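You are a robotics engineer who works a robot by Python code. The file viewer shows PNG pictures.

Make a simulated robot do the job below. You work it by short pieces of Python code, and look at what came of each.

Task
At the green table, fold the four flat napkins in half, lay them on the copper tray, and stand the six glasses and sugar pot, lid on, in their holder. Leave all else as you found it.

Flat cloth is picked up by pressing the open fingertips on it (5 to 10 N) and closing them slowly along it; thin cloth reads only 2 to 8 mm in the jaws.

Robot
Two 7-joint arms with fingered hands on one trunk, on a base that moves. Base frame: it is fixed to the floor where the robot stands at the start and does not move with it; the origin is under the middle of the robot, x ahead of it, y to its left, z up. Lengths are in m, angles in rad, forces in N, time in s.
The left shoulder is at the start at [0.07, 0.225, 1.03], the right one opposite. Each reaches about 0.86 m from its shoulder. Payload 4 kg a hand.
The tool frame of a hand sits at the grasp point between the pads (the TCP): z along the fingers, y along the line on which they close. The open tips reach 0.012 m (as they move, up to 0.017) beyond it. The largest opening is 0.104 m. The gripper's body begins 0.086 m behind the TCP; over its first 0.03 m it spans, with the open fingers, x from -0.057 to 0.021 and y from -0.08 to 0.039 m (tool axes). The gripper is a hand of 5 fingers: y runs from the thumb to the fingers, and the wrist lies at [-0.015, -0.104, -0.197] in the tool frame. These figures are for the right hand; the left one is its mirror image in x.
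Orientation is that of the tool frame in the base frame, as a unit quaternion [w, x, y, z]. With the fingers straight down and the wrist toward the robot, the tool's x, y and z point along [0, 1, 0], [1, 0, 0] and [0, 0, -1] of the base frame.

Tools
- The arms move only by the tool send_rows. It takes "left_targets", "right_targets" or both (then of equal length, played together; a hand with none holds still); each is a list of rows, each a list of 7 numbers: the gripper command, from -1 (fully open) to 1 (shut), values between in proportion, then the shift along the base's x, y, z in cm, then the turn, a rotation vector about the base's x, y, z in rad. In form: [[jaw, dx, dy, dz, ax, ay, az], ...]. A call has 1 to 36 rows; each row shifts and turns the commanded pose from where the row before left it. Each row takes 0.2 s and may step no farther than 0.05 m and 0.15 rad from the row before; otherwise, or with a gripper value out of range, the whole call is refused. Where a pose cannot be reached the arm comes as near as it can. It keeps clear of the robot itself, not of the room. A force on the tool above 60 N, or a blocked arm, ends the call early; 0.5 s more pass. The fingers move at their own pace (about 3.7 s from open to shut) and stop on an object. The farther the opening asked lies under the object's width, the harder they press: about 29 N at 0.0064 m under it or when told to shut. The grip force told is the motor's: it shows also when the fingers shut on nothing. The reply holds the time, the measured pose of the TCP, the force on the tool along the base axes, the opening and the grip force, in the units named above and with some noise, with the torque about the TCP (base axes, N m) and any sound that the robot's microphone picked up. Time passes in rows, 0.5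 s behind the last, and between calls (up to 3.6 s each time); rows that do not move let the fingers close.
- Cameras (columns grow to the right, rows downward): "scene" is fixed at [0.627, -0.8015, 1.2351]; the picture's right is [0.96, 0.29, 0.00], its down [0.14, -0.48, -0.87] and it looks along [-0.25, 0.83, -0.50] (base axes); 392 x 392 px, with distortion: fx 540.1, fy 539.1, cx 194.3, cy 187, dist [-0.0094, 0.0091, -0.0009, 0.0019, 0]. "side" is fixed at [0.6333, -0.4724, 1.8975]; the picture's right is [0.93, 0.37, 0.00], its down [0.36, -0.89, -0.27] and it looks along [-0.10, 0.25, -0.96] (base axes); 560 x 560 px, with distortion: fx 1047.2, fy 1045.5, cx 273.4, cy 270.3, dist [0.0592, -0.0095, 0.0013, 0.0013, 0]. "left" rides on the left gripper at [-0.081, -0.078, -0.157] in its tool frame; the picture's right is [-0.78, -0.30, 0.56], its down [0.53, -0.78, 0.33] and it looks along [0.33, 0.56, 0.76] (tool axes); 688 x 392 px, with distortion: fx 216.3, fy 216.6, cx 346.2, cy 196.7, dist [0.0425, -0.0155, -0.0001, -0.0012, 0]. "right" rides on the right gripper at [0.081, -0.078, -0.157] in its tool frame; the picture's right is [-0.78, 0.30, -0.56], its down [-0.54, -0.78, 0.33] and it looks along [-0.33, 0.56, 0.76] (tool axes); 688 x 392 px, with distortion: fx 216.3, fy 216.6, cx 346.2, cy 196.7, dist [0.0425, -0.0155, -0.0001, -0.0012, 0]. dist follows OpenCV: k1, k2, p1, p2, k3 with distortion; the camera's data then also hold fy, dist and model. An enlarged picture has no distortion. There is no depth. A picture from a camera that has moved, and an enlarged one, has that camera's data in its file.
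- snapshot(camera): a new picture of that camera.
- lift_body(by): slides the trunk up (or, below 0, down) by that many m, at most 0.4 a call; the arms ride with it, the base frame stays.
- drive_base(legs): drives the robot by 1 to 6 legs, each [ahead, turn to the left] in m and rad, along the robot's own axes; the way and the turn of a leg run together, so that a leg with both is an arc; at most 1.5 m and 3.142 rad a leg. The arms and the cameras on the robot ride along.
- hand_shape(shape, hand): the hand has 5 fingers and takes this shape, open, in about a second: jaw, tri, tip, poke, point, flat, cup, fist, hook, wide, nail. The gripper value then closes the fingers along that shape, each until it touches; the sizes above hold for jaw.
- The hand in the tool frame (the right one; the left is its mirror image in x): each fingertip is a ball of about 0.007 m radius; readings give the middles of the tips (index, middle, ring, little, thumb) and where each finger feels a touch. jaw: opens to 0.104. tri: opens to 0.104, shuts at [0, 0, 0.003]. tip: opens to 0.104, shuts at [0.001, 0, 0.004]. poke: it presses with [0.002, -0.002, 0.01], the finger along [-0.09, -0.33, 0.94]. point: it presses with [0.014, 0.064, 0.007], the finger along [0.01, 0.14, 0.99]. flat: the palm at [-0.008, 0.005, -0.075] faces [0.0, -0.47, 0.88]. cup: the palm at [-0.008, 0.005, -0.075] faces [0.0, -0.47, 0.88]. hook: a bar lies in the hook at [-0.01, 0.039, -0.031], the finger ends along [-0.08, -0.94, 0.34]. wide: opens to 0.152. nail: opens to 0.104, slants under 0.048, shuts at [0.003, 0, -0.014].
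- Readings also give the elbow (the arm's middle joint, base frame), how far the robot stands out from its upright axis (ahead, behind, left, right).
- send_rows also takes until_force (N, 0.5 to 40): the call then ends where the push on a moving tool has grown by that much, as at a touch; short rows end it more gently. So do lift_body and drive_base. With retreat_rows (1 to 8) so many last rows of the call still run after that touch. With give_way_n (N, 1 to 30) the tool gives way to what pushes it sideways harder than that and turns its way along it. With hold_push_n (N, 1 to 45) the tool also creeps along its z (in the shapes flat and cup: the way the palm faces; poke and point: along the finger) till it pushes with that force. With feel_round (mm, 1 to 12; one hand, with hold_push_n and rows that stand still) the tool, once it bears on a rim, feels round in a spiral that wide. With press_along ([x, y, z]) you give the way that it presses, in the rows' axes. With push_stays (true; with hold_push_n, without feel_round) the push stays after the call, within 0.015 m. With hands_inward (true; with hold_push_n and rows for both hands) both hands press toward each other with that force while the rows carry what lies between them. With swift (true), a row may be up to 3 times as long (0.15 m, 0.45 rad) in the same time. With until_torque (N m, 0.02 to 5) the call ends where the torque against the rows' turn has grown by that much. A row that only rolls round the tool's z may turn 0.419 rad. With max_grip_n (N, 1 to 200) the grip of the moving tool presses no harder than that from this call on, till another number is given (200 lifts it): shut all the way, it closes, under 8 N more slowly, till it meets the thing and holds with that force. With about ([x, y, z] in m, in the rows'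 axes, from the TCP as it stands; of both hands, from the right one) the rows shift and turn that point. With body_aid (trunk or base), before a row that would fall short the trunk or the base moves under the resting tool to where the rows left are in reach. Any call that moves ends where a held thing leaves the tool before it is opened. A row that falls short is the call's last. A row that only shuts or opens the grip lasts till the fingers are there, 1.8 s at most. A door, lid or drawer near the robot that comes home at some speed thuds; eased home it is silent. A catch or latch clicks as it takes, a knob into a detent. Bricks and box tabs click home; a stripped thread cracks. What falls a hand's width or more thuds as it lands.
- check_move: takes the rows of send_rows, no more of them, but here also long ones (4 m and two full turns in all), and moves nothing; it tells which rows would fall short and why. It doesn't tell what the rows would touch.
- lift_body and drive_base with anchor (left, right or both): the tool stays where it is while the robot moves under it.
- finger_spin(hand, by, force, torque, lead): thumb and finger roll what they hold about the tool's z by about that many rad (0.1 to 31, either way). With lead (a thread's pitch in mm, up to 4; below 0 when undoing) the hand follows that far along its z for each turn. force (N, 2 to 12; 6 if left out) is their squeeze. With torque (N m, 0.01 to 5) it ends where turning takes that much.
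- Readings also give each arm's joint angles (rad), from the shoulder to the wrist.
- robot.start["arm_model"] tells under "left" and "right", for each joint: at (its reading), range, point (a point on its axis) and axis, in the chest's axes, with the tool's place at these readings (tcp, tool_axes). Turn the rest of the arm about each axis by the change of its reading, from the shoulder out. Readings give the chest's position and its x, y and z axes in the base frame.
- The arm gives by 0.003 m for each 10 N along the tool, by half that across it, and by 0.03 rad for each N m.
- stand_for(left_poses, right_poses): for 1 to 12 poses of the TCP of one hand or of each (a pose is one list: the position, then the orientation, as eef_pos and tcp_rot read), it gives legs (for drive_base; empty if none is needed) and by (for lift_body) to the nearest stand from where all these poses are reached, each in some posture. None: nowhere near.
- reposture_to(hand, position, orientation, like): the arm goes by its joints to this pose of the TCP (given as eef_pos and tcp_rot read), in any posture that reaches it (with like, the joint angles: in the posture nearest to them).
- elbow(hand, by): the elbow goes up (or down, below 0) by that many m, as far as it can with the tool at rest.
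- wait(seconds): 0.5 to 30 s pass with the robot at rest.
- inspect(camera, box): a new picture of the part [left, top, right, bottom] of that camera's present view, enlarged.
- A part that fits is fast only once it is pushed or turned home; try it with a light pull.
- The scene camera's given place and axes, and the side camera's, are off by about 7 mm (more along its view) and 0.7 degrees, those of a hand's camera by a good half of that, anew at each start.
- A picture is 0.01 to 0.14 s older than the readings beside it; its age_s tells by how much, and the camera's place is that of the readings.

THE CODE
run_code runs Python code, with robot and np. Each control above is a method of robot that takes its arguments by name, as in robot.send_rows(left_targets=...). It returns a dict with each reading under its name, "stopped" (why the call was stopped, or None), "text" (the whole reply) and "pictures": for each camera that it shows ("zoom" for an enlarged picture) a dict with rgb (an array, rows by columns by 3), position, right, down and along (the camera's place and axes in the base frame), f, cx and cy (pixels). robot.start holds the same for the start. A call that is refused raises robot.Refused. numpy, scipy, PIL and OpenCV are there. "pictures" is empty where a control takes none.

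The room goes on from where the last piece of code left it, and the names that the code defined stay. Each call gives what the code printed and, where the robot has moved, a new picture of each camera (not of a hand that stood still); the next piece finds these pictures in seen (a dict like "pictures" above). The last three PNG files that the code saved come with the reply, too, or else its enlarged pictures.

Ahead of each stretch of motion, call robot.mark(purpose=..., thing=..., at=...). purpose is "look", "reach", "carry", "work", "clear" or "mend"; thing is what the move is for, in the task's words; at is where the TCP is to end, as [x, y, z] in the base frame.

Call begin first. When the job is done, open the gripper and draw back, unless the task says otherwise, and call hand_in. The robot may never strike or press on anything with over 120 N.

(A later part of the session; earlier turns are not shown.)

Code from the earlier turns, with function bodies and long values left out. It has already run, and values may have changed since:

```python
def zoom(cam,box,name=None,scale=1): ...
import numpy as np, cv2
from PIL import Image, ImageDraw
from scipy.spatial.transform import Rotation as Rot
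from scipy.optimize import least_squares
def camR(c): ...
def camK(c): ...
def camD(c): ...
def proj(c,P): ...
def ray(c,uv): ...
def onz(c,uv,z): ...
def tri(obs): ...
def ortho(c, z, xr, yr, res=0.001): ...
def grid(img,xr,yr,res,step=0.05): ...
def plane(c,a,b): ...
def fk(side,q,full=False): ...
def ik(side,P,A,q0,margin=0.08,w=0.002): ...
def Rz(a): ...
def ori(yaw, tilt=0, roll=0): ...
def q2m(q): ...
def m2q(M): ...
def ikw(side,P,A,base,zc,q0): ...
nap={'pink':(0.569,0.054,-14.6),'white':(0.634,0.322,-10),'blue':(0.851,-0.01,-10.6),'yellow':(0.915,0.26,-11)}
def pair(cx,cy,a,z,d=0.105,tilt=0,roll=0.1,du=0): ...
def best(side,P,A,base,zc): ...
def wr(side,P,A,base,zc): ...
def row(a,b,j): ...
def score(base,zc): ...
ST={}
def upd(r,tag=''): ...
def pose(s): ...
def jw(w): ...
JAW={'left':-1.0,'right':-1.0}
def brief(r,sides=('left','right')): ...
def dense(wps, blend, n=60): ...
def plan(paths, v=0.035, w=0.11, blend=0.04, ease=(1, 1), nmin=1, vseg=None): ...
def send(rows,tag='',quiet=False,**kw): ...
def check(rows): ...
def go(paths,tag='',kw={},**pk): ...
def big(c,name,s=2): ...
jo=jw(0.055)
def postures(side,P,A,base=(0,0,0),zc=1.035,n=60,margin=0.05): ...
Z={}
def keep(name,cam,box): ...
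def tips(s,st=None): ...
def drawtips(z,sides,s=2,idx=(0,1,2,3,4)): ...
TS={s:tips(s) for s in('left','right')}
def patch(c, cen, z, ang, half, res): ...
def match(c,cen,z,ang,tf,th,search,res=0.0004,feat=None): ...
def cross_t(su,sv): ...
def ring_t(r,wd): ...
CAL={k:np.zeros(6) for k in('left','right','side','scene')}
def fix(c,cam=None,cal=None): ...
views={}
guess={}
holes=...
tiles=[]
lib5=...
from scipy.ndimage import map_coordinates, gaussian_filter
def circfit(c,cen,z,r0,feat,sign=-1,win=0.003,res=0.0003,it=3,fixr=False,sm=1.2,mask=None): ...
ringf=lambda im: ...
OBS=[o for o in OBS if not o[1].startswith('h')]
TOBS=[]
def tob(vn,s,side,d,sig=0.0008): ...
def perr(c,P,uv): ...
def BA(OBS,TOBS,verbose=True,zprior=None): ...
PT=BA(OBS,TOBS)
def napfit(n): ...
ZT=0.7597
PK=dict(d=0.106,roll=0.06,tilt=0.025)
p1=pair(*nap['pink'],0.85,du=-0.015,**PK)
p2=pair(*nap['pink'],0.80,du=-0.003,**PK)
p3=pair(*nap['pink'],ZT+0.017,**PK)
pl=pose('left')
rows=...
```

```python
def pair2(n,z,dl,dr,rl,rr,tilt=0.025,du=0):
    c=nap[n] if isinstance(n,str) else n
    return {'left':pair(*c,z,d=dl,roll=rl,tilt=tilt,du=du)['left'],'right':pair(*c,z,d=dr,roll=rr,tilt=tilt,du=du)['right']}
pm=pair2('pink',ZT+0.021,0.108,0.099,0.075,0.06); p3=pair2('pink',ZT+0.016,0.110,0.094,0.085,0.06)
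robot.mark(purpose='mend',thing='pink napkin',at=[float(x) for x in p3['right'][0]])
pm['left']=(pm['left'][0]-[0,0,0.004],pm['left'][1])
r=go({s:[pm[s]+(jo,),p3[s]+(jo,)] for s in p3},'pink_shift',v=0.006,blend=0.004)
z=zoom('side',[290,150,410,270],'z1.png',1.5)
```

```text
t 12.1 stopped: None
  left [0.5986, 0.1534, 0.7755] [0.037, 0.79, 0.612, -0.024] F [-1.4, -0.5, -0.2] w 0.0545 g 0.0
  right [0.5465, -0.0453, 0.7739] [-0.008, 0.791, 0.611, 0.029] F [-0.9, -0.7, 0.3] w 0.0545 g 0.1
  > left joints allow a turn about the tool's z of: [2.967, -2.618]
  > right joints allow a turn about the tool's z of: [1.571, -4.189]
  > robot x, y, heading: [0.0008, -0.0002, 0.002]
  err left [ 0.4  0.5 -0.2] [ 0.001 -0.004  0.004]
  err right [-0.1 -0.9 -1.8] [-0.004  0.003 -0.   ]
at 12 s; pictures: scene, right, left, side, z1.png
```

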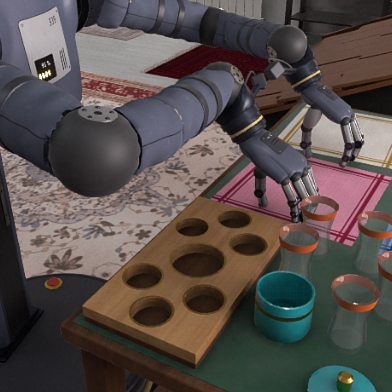

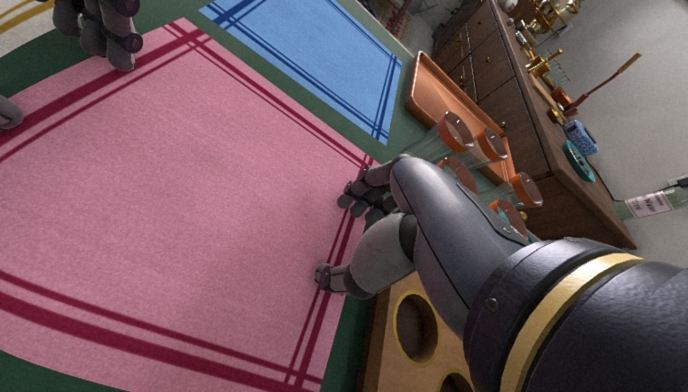

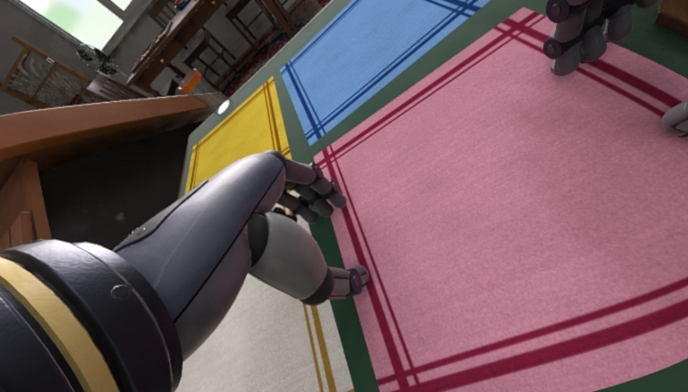

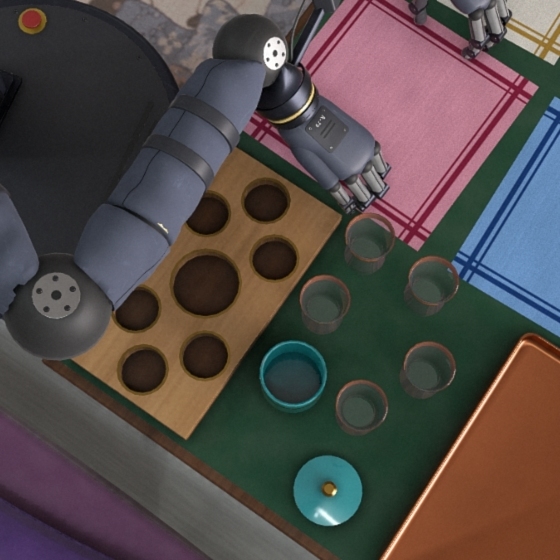

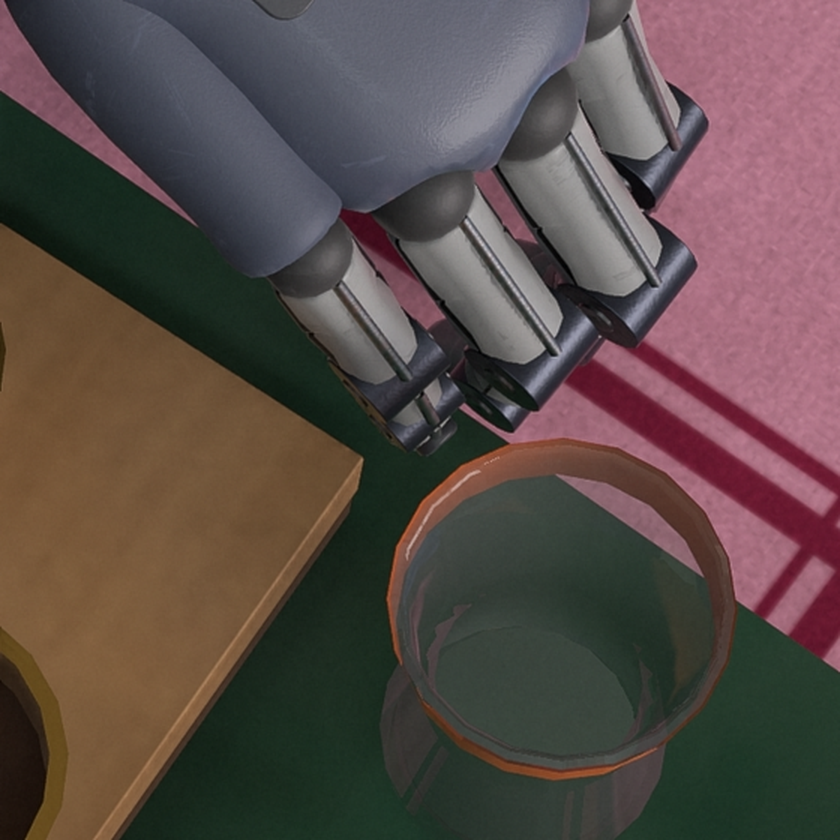

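```python
def pinch(n,F=7,n0=6,n1=12):
    robot.mark(purpose='work',thing=n+' napkin',at=[float(x) for x in pose('right')[0]-[0,0,0.004]])
    j0=JAW['right']; js=[j0]*n0+list(np.linspace(j0,1,n1+1)[1:])+[1.0]*2
    rows=[[float(j),0,0,0,0,0,0] for j in js]
    return send({'left_targets':rows,'right_targets':rows},'pinch_'+n,hold_push_n=F)
r=pinch('pink')
for s in('left','right'): print(s,ST[s+'_fingertips'])
zoom('right',[150,100,450,330],'z1.png',2); zoom('scene',[230,90,392,252],'z2.png',2.5);
```

```text
t 14.8 stopped: stopped in row 8 (left hand): the held thing left the tool; the commanded pose is now the measured one
  left [0.5999, 0.1515, 0.773] [0.037, 0.79, 0.612, -0.024] F [2.0, -0.2, 3.4] w 0.0446 g 0.2
  right [0.5484, -0.0453, 0.7718] [-0.005, 0.79, 0.612, 0.033] F [1.4, -0.2, 1.7] w 0.0274 g 3.1
  > left_mean force: [-1.1, 0.96, 5.6]
  > right_mean force: [-0.85, -1.1, 5.14]
  > left joints allow a turn about the tool's z of: [2.967, -2.618]
  > right joints allow a turn about the tool's z of: [1.571, -4.189]
  > robot x, y, heading: [0.0009, -0.0002, 0.002]
  > stopped in row 8 (left hand): the held thing left the tool; the commanded pose is now the measured one
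left [[-0.006, 0.0298, 0.0041], [0.0109, 0.0312, 0.004], [0.0268, 0.0295, 0.0003], [0.0423, 0.0331, -0.0127], [0.0002, -0.0288, 0.0039]]
right [[0.0053, 0.0198, 0.0038], [-0.0111, 0.0208, 0.004], [-0.0274, 0.0174, -0.0004], [-0.0424, 0.019, -0.0122], [0.0007, -0.0171, 0.0025]]
at 15 s; pictures: scene, right, left, side, z1.png, z2.png
```

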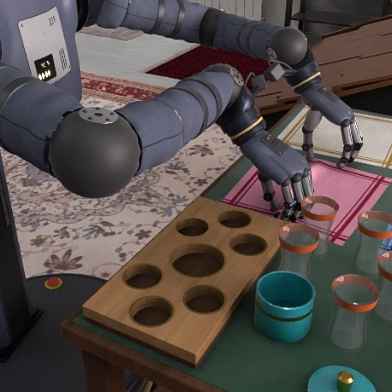

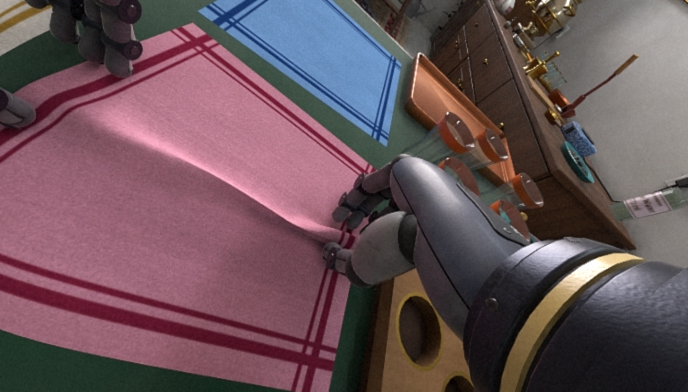

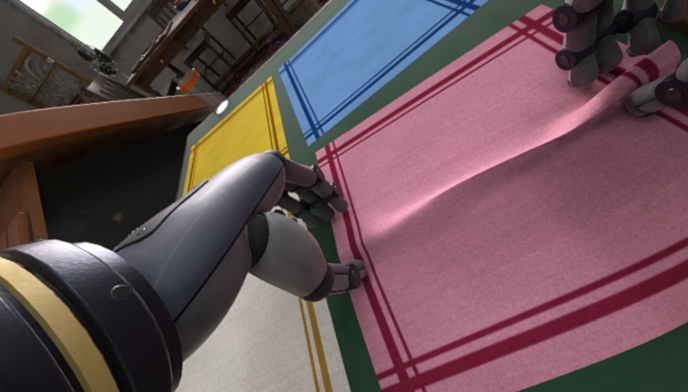

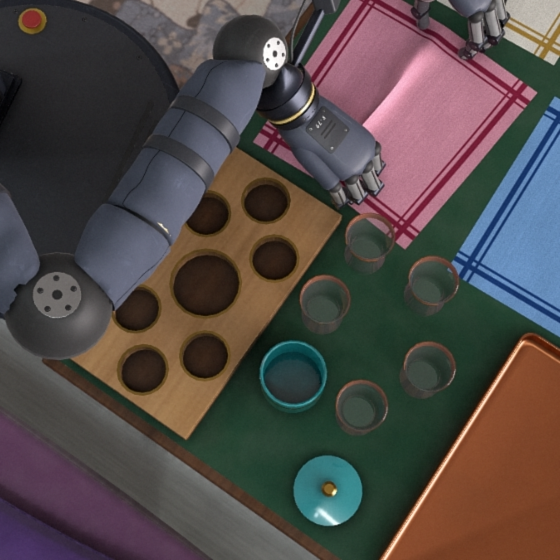

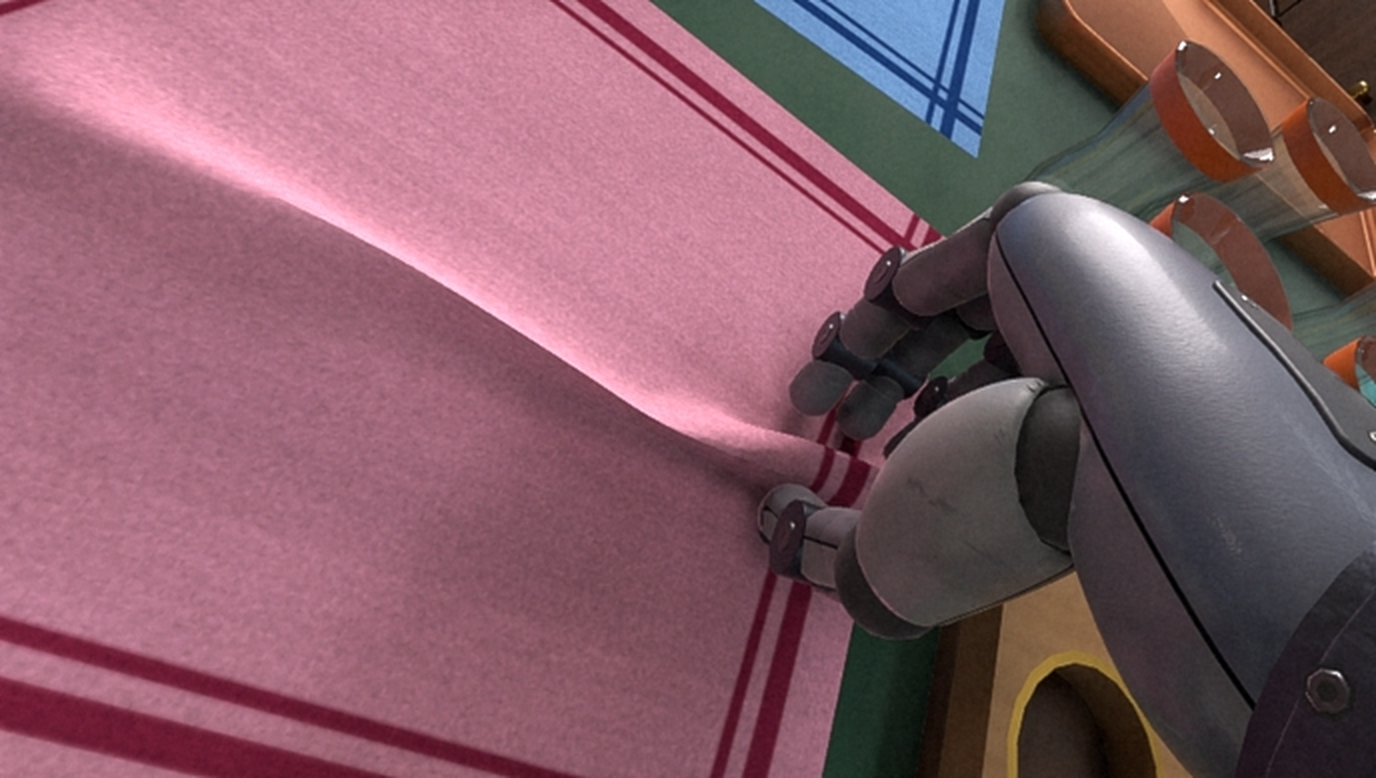

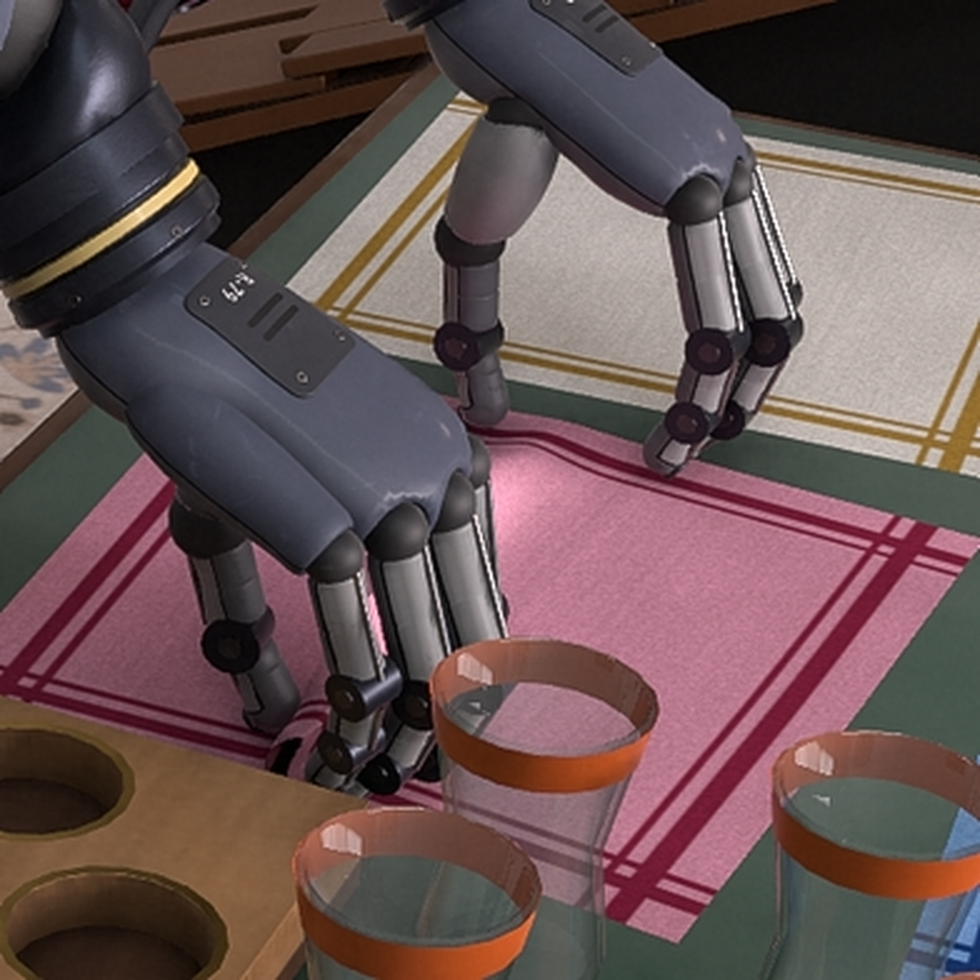

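```python
def pinch2(F=7,n0=4,n1=8):
    rows={}
    for s in('left','right'):
        j0=jw(ST[s+'_gripper_width']); js=[j0]*n0+list(np.linspace(j0,1,n1+1)[1:])+[1.0]*2
        rows[s+'_targets']=[[float(j),0,0,0,0,0,0] for j in js]
    return send(rows,'pinch2',hold_push_n=F)
r=pinch2()
for s in('left','right'): print(s,ST[s+'_fingertips'])
zoom('right',[0,30,400,330],'z1.png',2); zoom('scene',[230,90,392,252],'z2.png',2.5);
```

```text
t 21.2 stopped: stopped in row 14 (left hand): the held thing left the tool; the commanded pose is now the measured one
  left [0.6018, 0.1519, 0.7728] [0.042, 0.789, 0.612, -0.02] F [2.8, -0.3, 4.3] w 0.0 g 0.0
  right [0.5488, -0.0443, 0.7711] [-0.003, 0.79, 0.612, 0.036] F [-0.5, -2.1, 3.5] w 0.0022 g 29.5
  > left_mean force: [1.88, -0.5, 6.49]
  > right_mean force: [1.56, -1.15, 6.71]
  > left joints allow a turn about the tool's z of: [2.967, -2.618]
  > right joints allow a turn about the tool's z of: [1.571, -4.189]
  > robot x, y, heading: [0.0008, -0.0002, 0.002]
  > stopped in row 14 (left hand): the held thing left the tool; the commanded pose is now the measured one
left [[-0.0067, 0.0065, 0.0053], [0.0107, 0.004, 0.0043], [0.0268, 0.0004, 0.0005], [0.0427, 0.0007, -0.0114], [0.0003, -0.0033, 0.0026]]
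right [[0.0056, 0.0083, 0.0042], [-0.012, 0.0052, 0.0022], [-0.0289, 0.004, -0.0001], [-0.0426, 0.0064, -0.0117], [0.0002, -0.0023, 0.0003]]
at 22 s; pictures: scene, right, left, side, z1.png, z2.png
```

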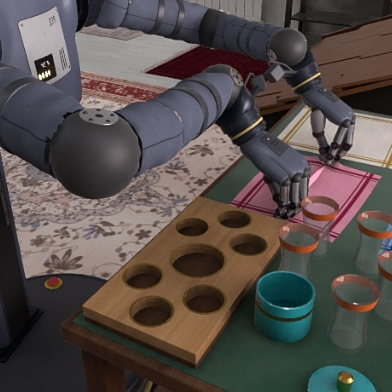

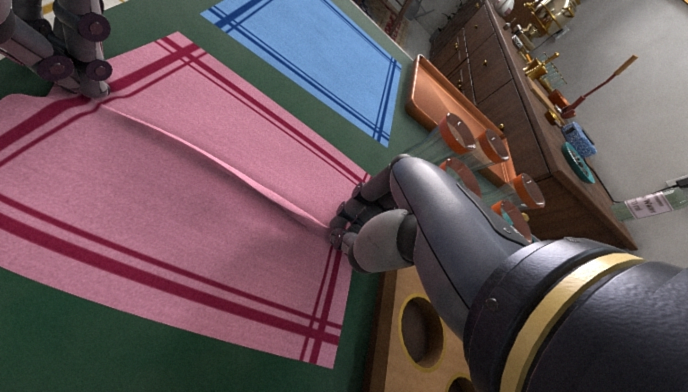

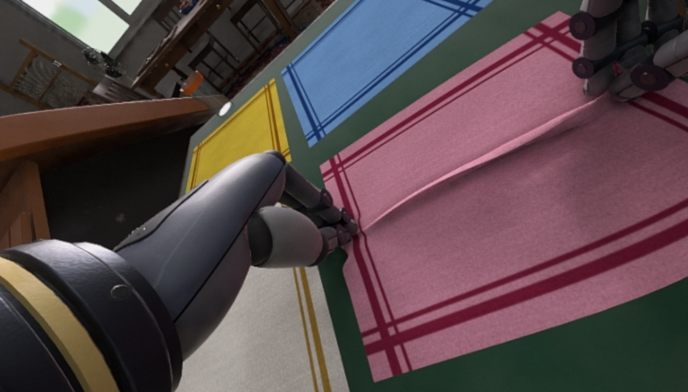

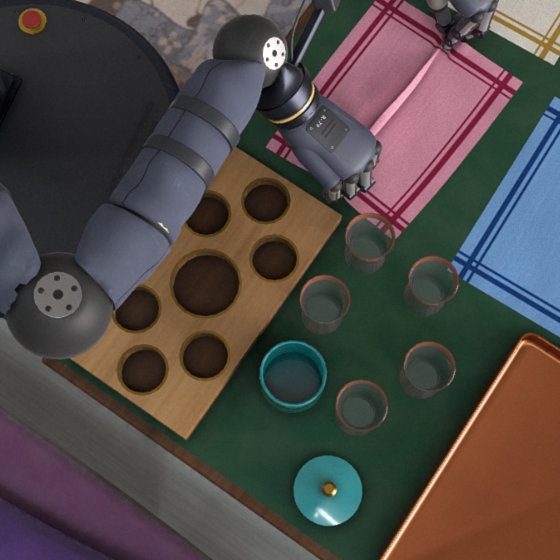

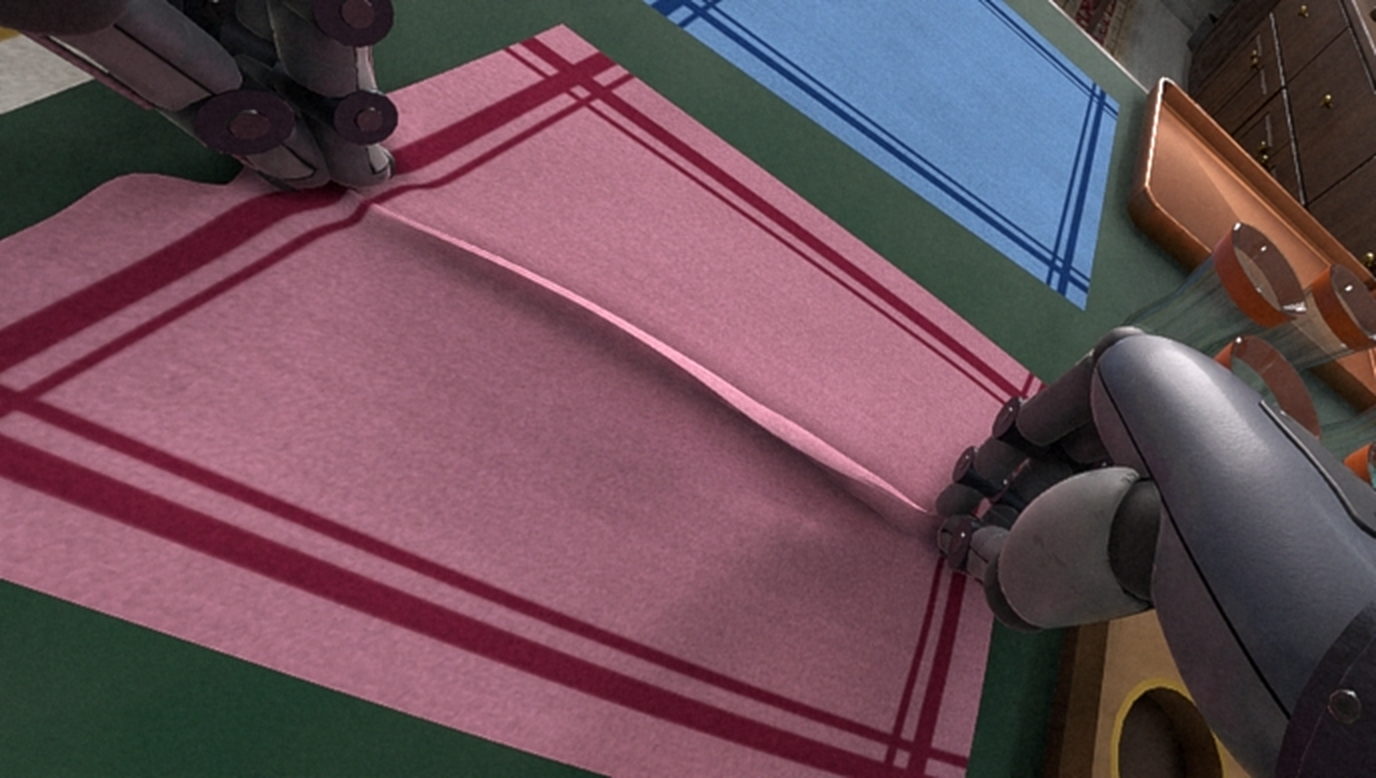

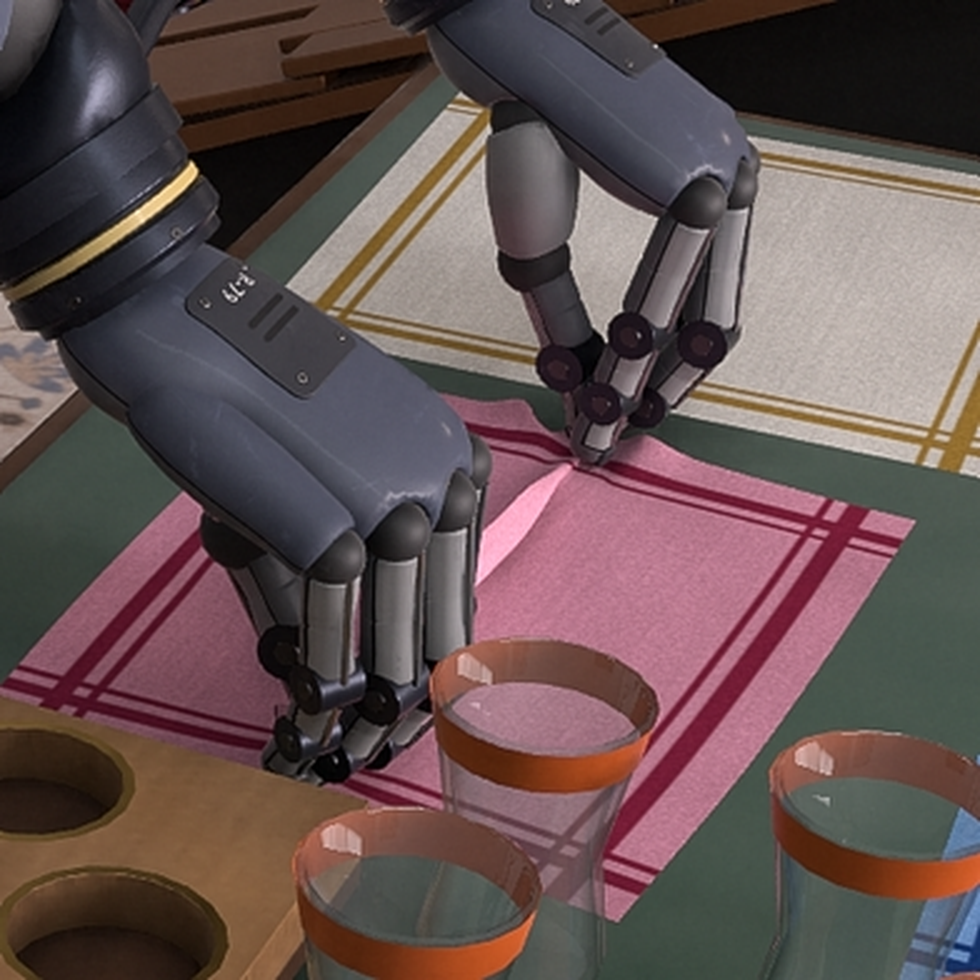

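```python
zoom('left',[290,170,420,300],'z1.png',2); zoom('right',[20,50,160,150],'z2.png',2); zoom('side',[370,0,530,120],'z3.png',2);
```

```text
at 22 s; pictures: z1.png, z2.png, z3.png
```

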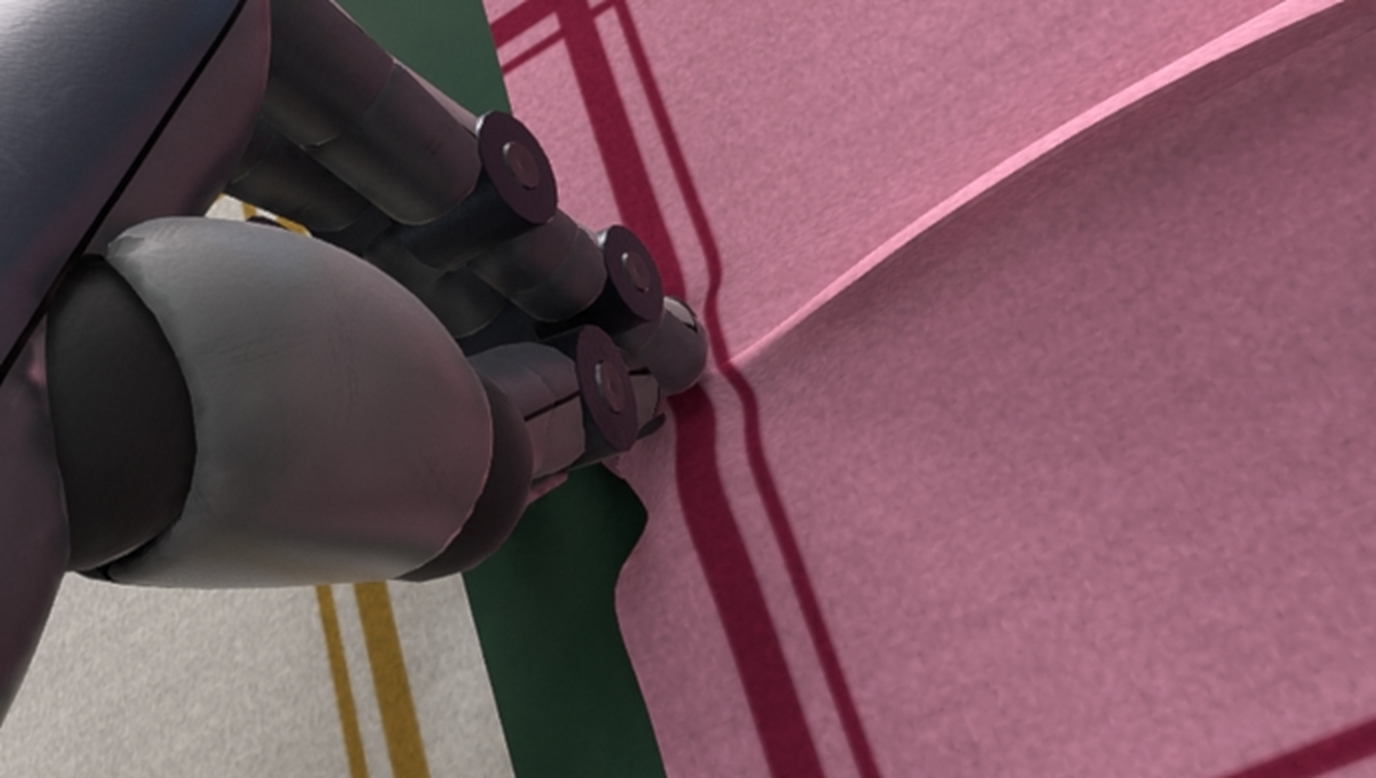

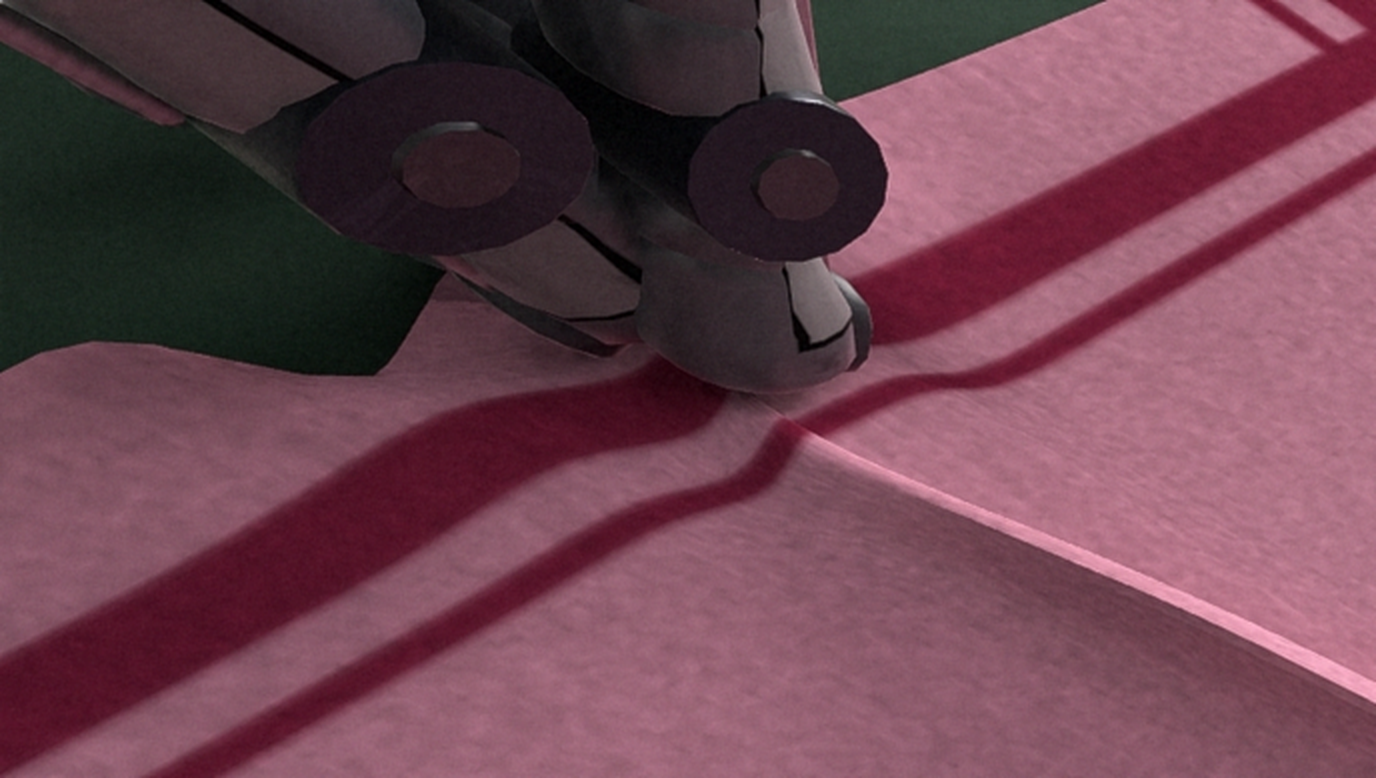

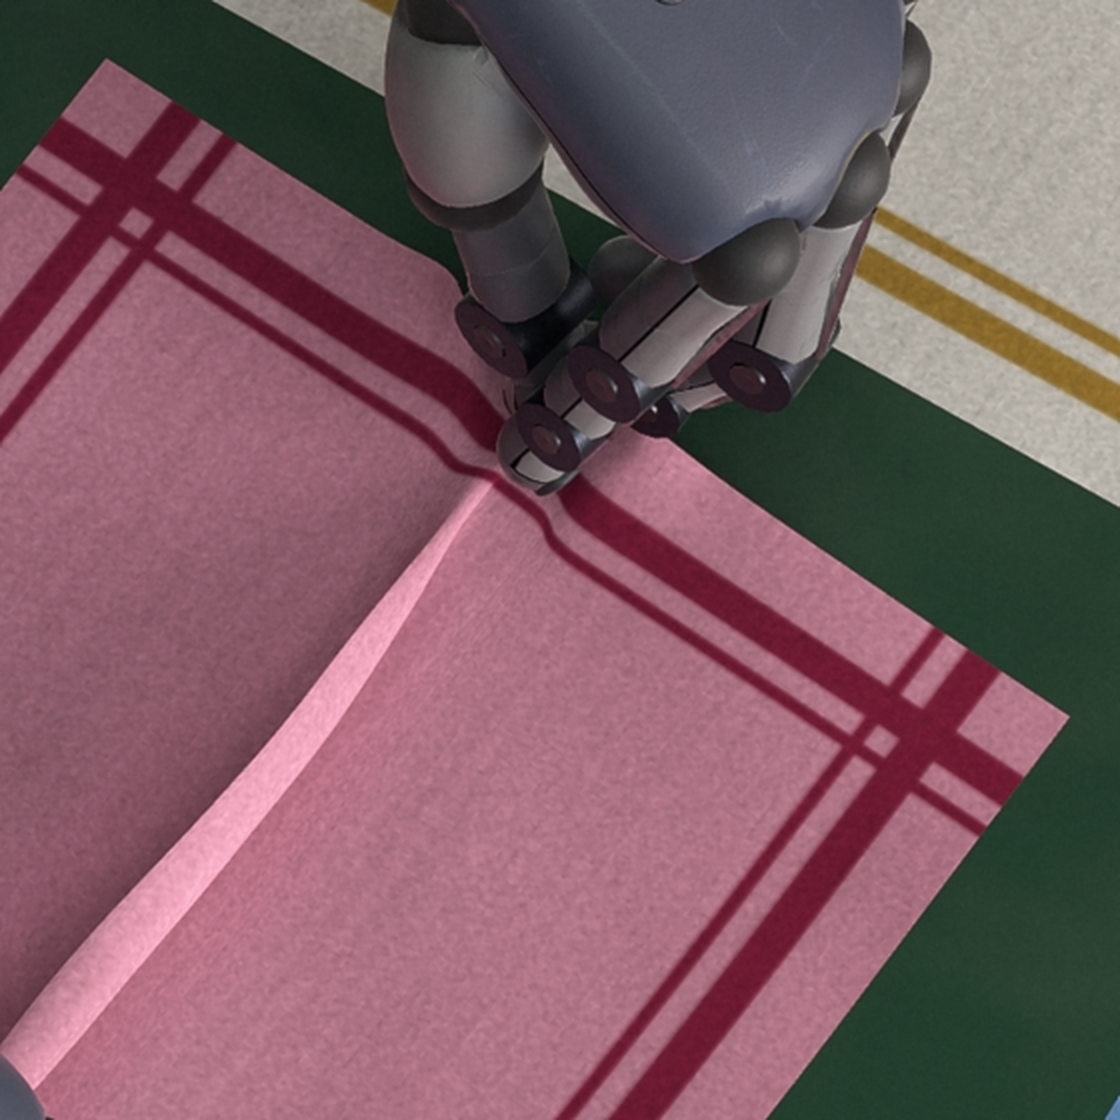

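```python
robot.mark(purpose='work',thing='pink napkin',at=[float(x) for x in pose('right')[0]+[0,0,0.03]])
rows=[[1,0,0,0,0,0,0]]*3+[[1,0,0,d,0,0,0] for d in (0.3,0.5,0.7,0.8,0.7)]
r=send({'left_targets':rows,'right_targets':rows},'lift_test')
for s in('left','right'): print(s,ST[s+'_fingertips'])
zoom('right',[0,30,400,330],'z1.png',2); zoom('scene',[230,90,392,252],'z2.png',2.5);
```

```text
t 24.0 stopped: None
  left [0.6009, 0.1516, 0.7997] [0.04, 0.789, 0.612, -0.022] F [0.0, 0.1, 0.3] w 0.0 g 3.2
  right [0.549, -0.0444, 0.8001] [-0.004, 0.79, 0.612, 0.035] F [-0.3, -0.5, 0.3] w 0.001 g 29.1
  > left joints allow a turn about the tool's z of: [2.967, -2.618]
  > right joints allow a turn about the tool's z of: [1.571, -4.189]
  > robot x, y, heading: [0.0008, -0.0002, 0.002]
left [[-0.0095, 0.0033, 0.0054], [0.0128, 0.002, 0.0022], [0.0284, 0.0031, 0.0], [0.0434, 0.0051, -0.0118], [0.0, 0.0018, 0.0011]]
right [[0.0039, 0.0092, 0.0039], [-0.0115, 0.0039, 0.0021], [-0.0284, 0.0025, -0.0003], [-0.0426, 0.0043, -0.0113], [0.0001, -0.0021, 0.0019]]
at 24 s; pictures: scene, right, left, side, z1.png, z2.png
```

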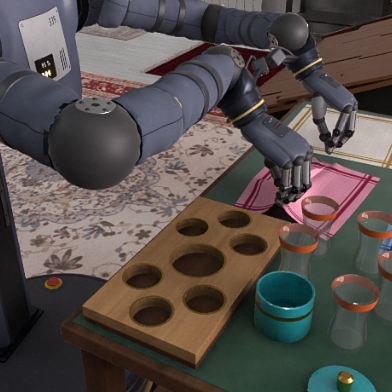

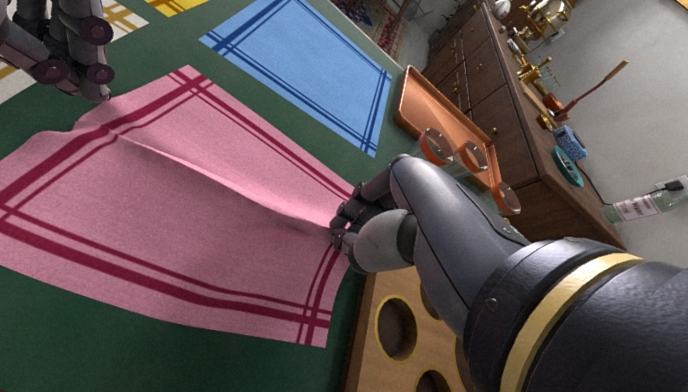

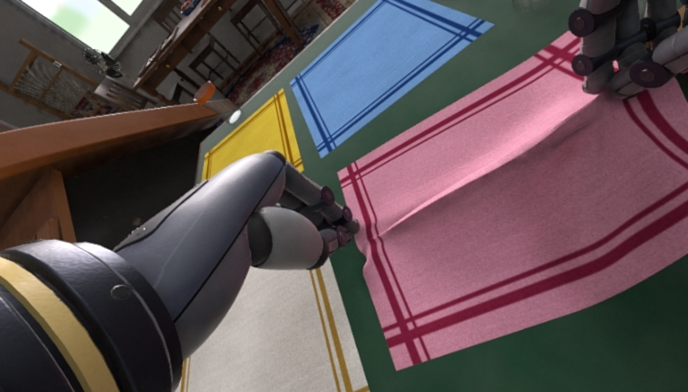

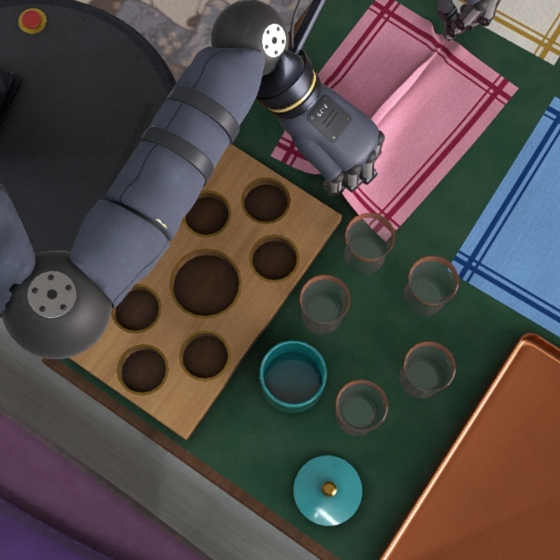

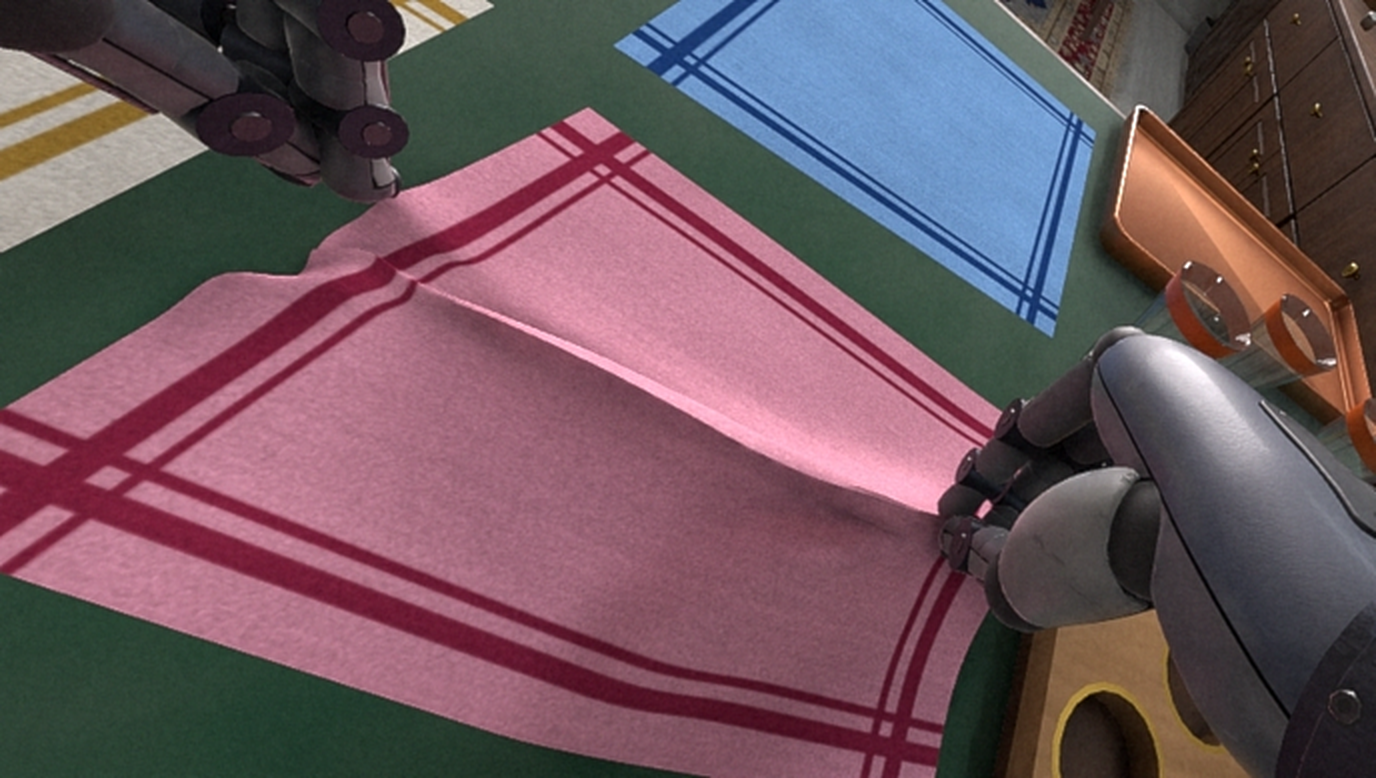

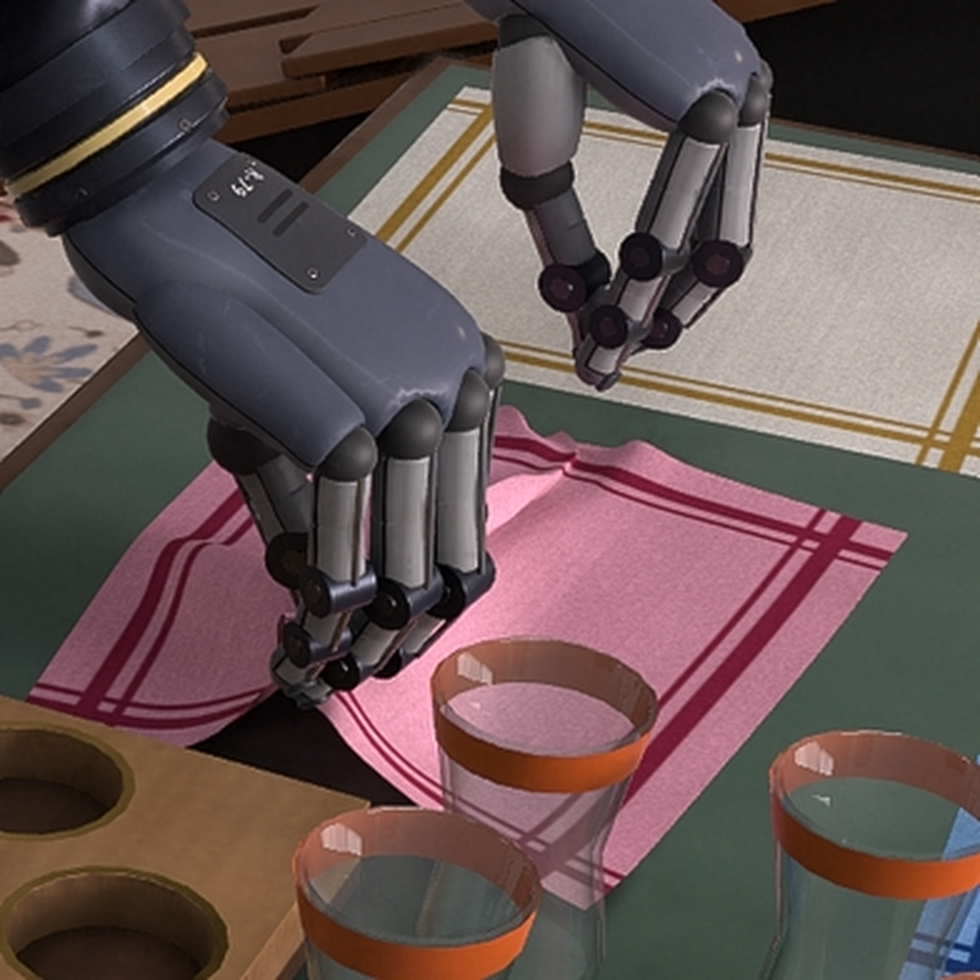

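```python
zoom('left',[330,190,450,310],'z1.png',2); zoom('right',[30,80,180,180],'z2.png',2); zoom('side',[390,0,500,110],'z3.png',2);
```

```text
at 24 s; pictures: z1.png, z2.png, z3.png
```

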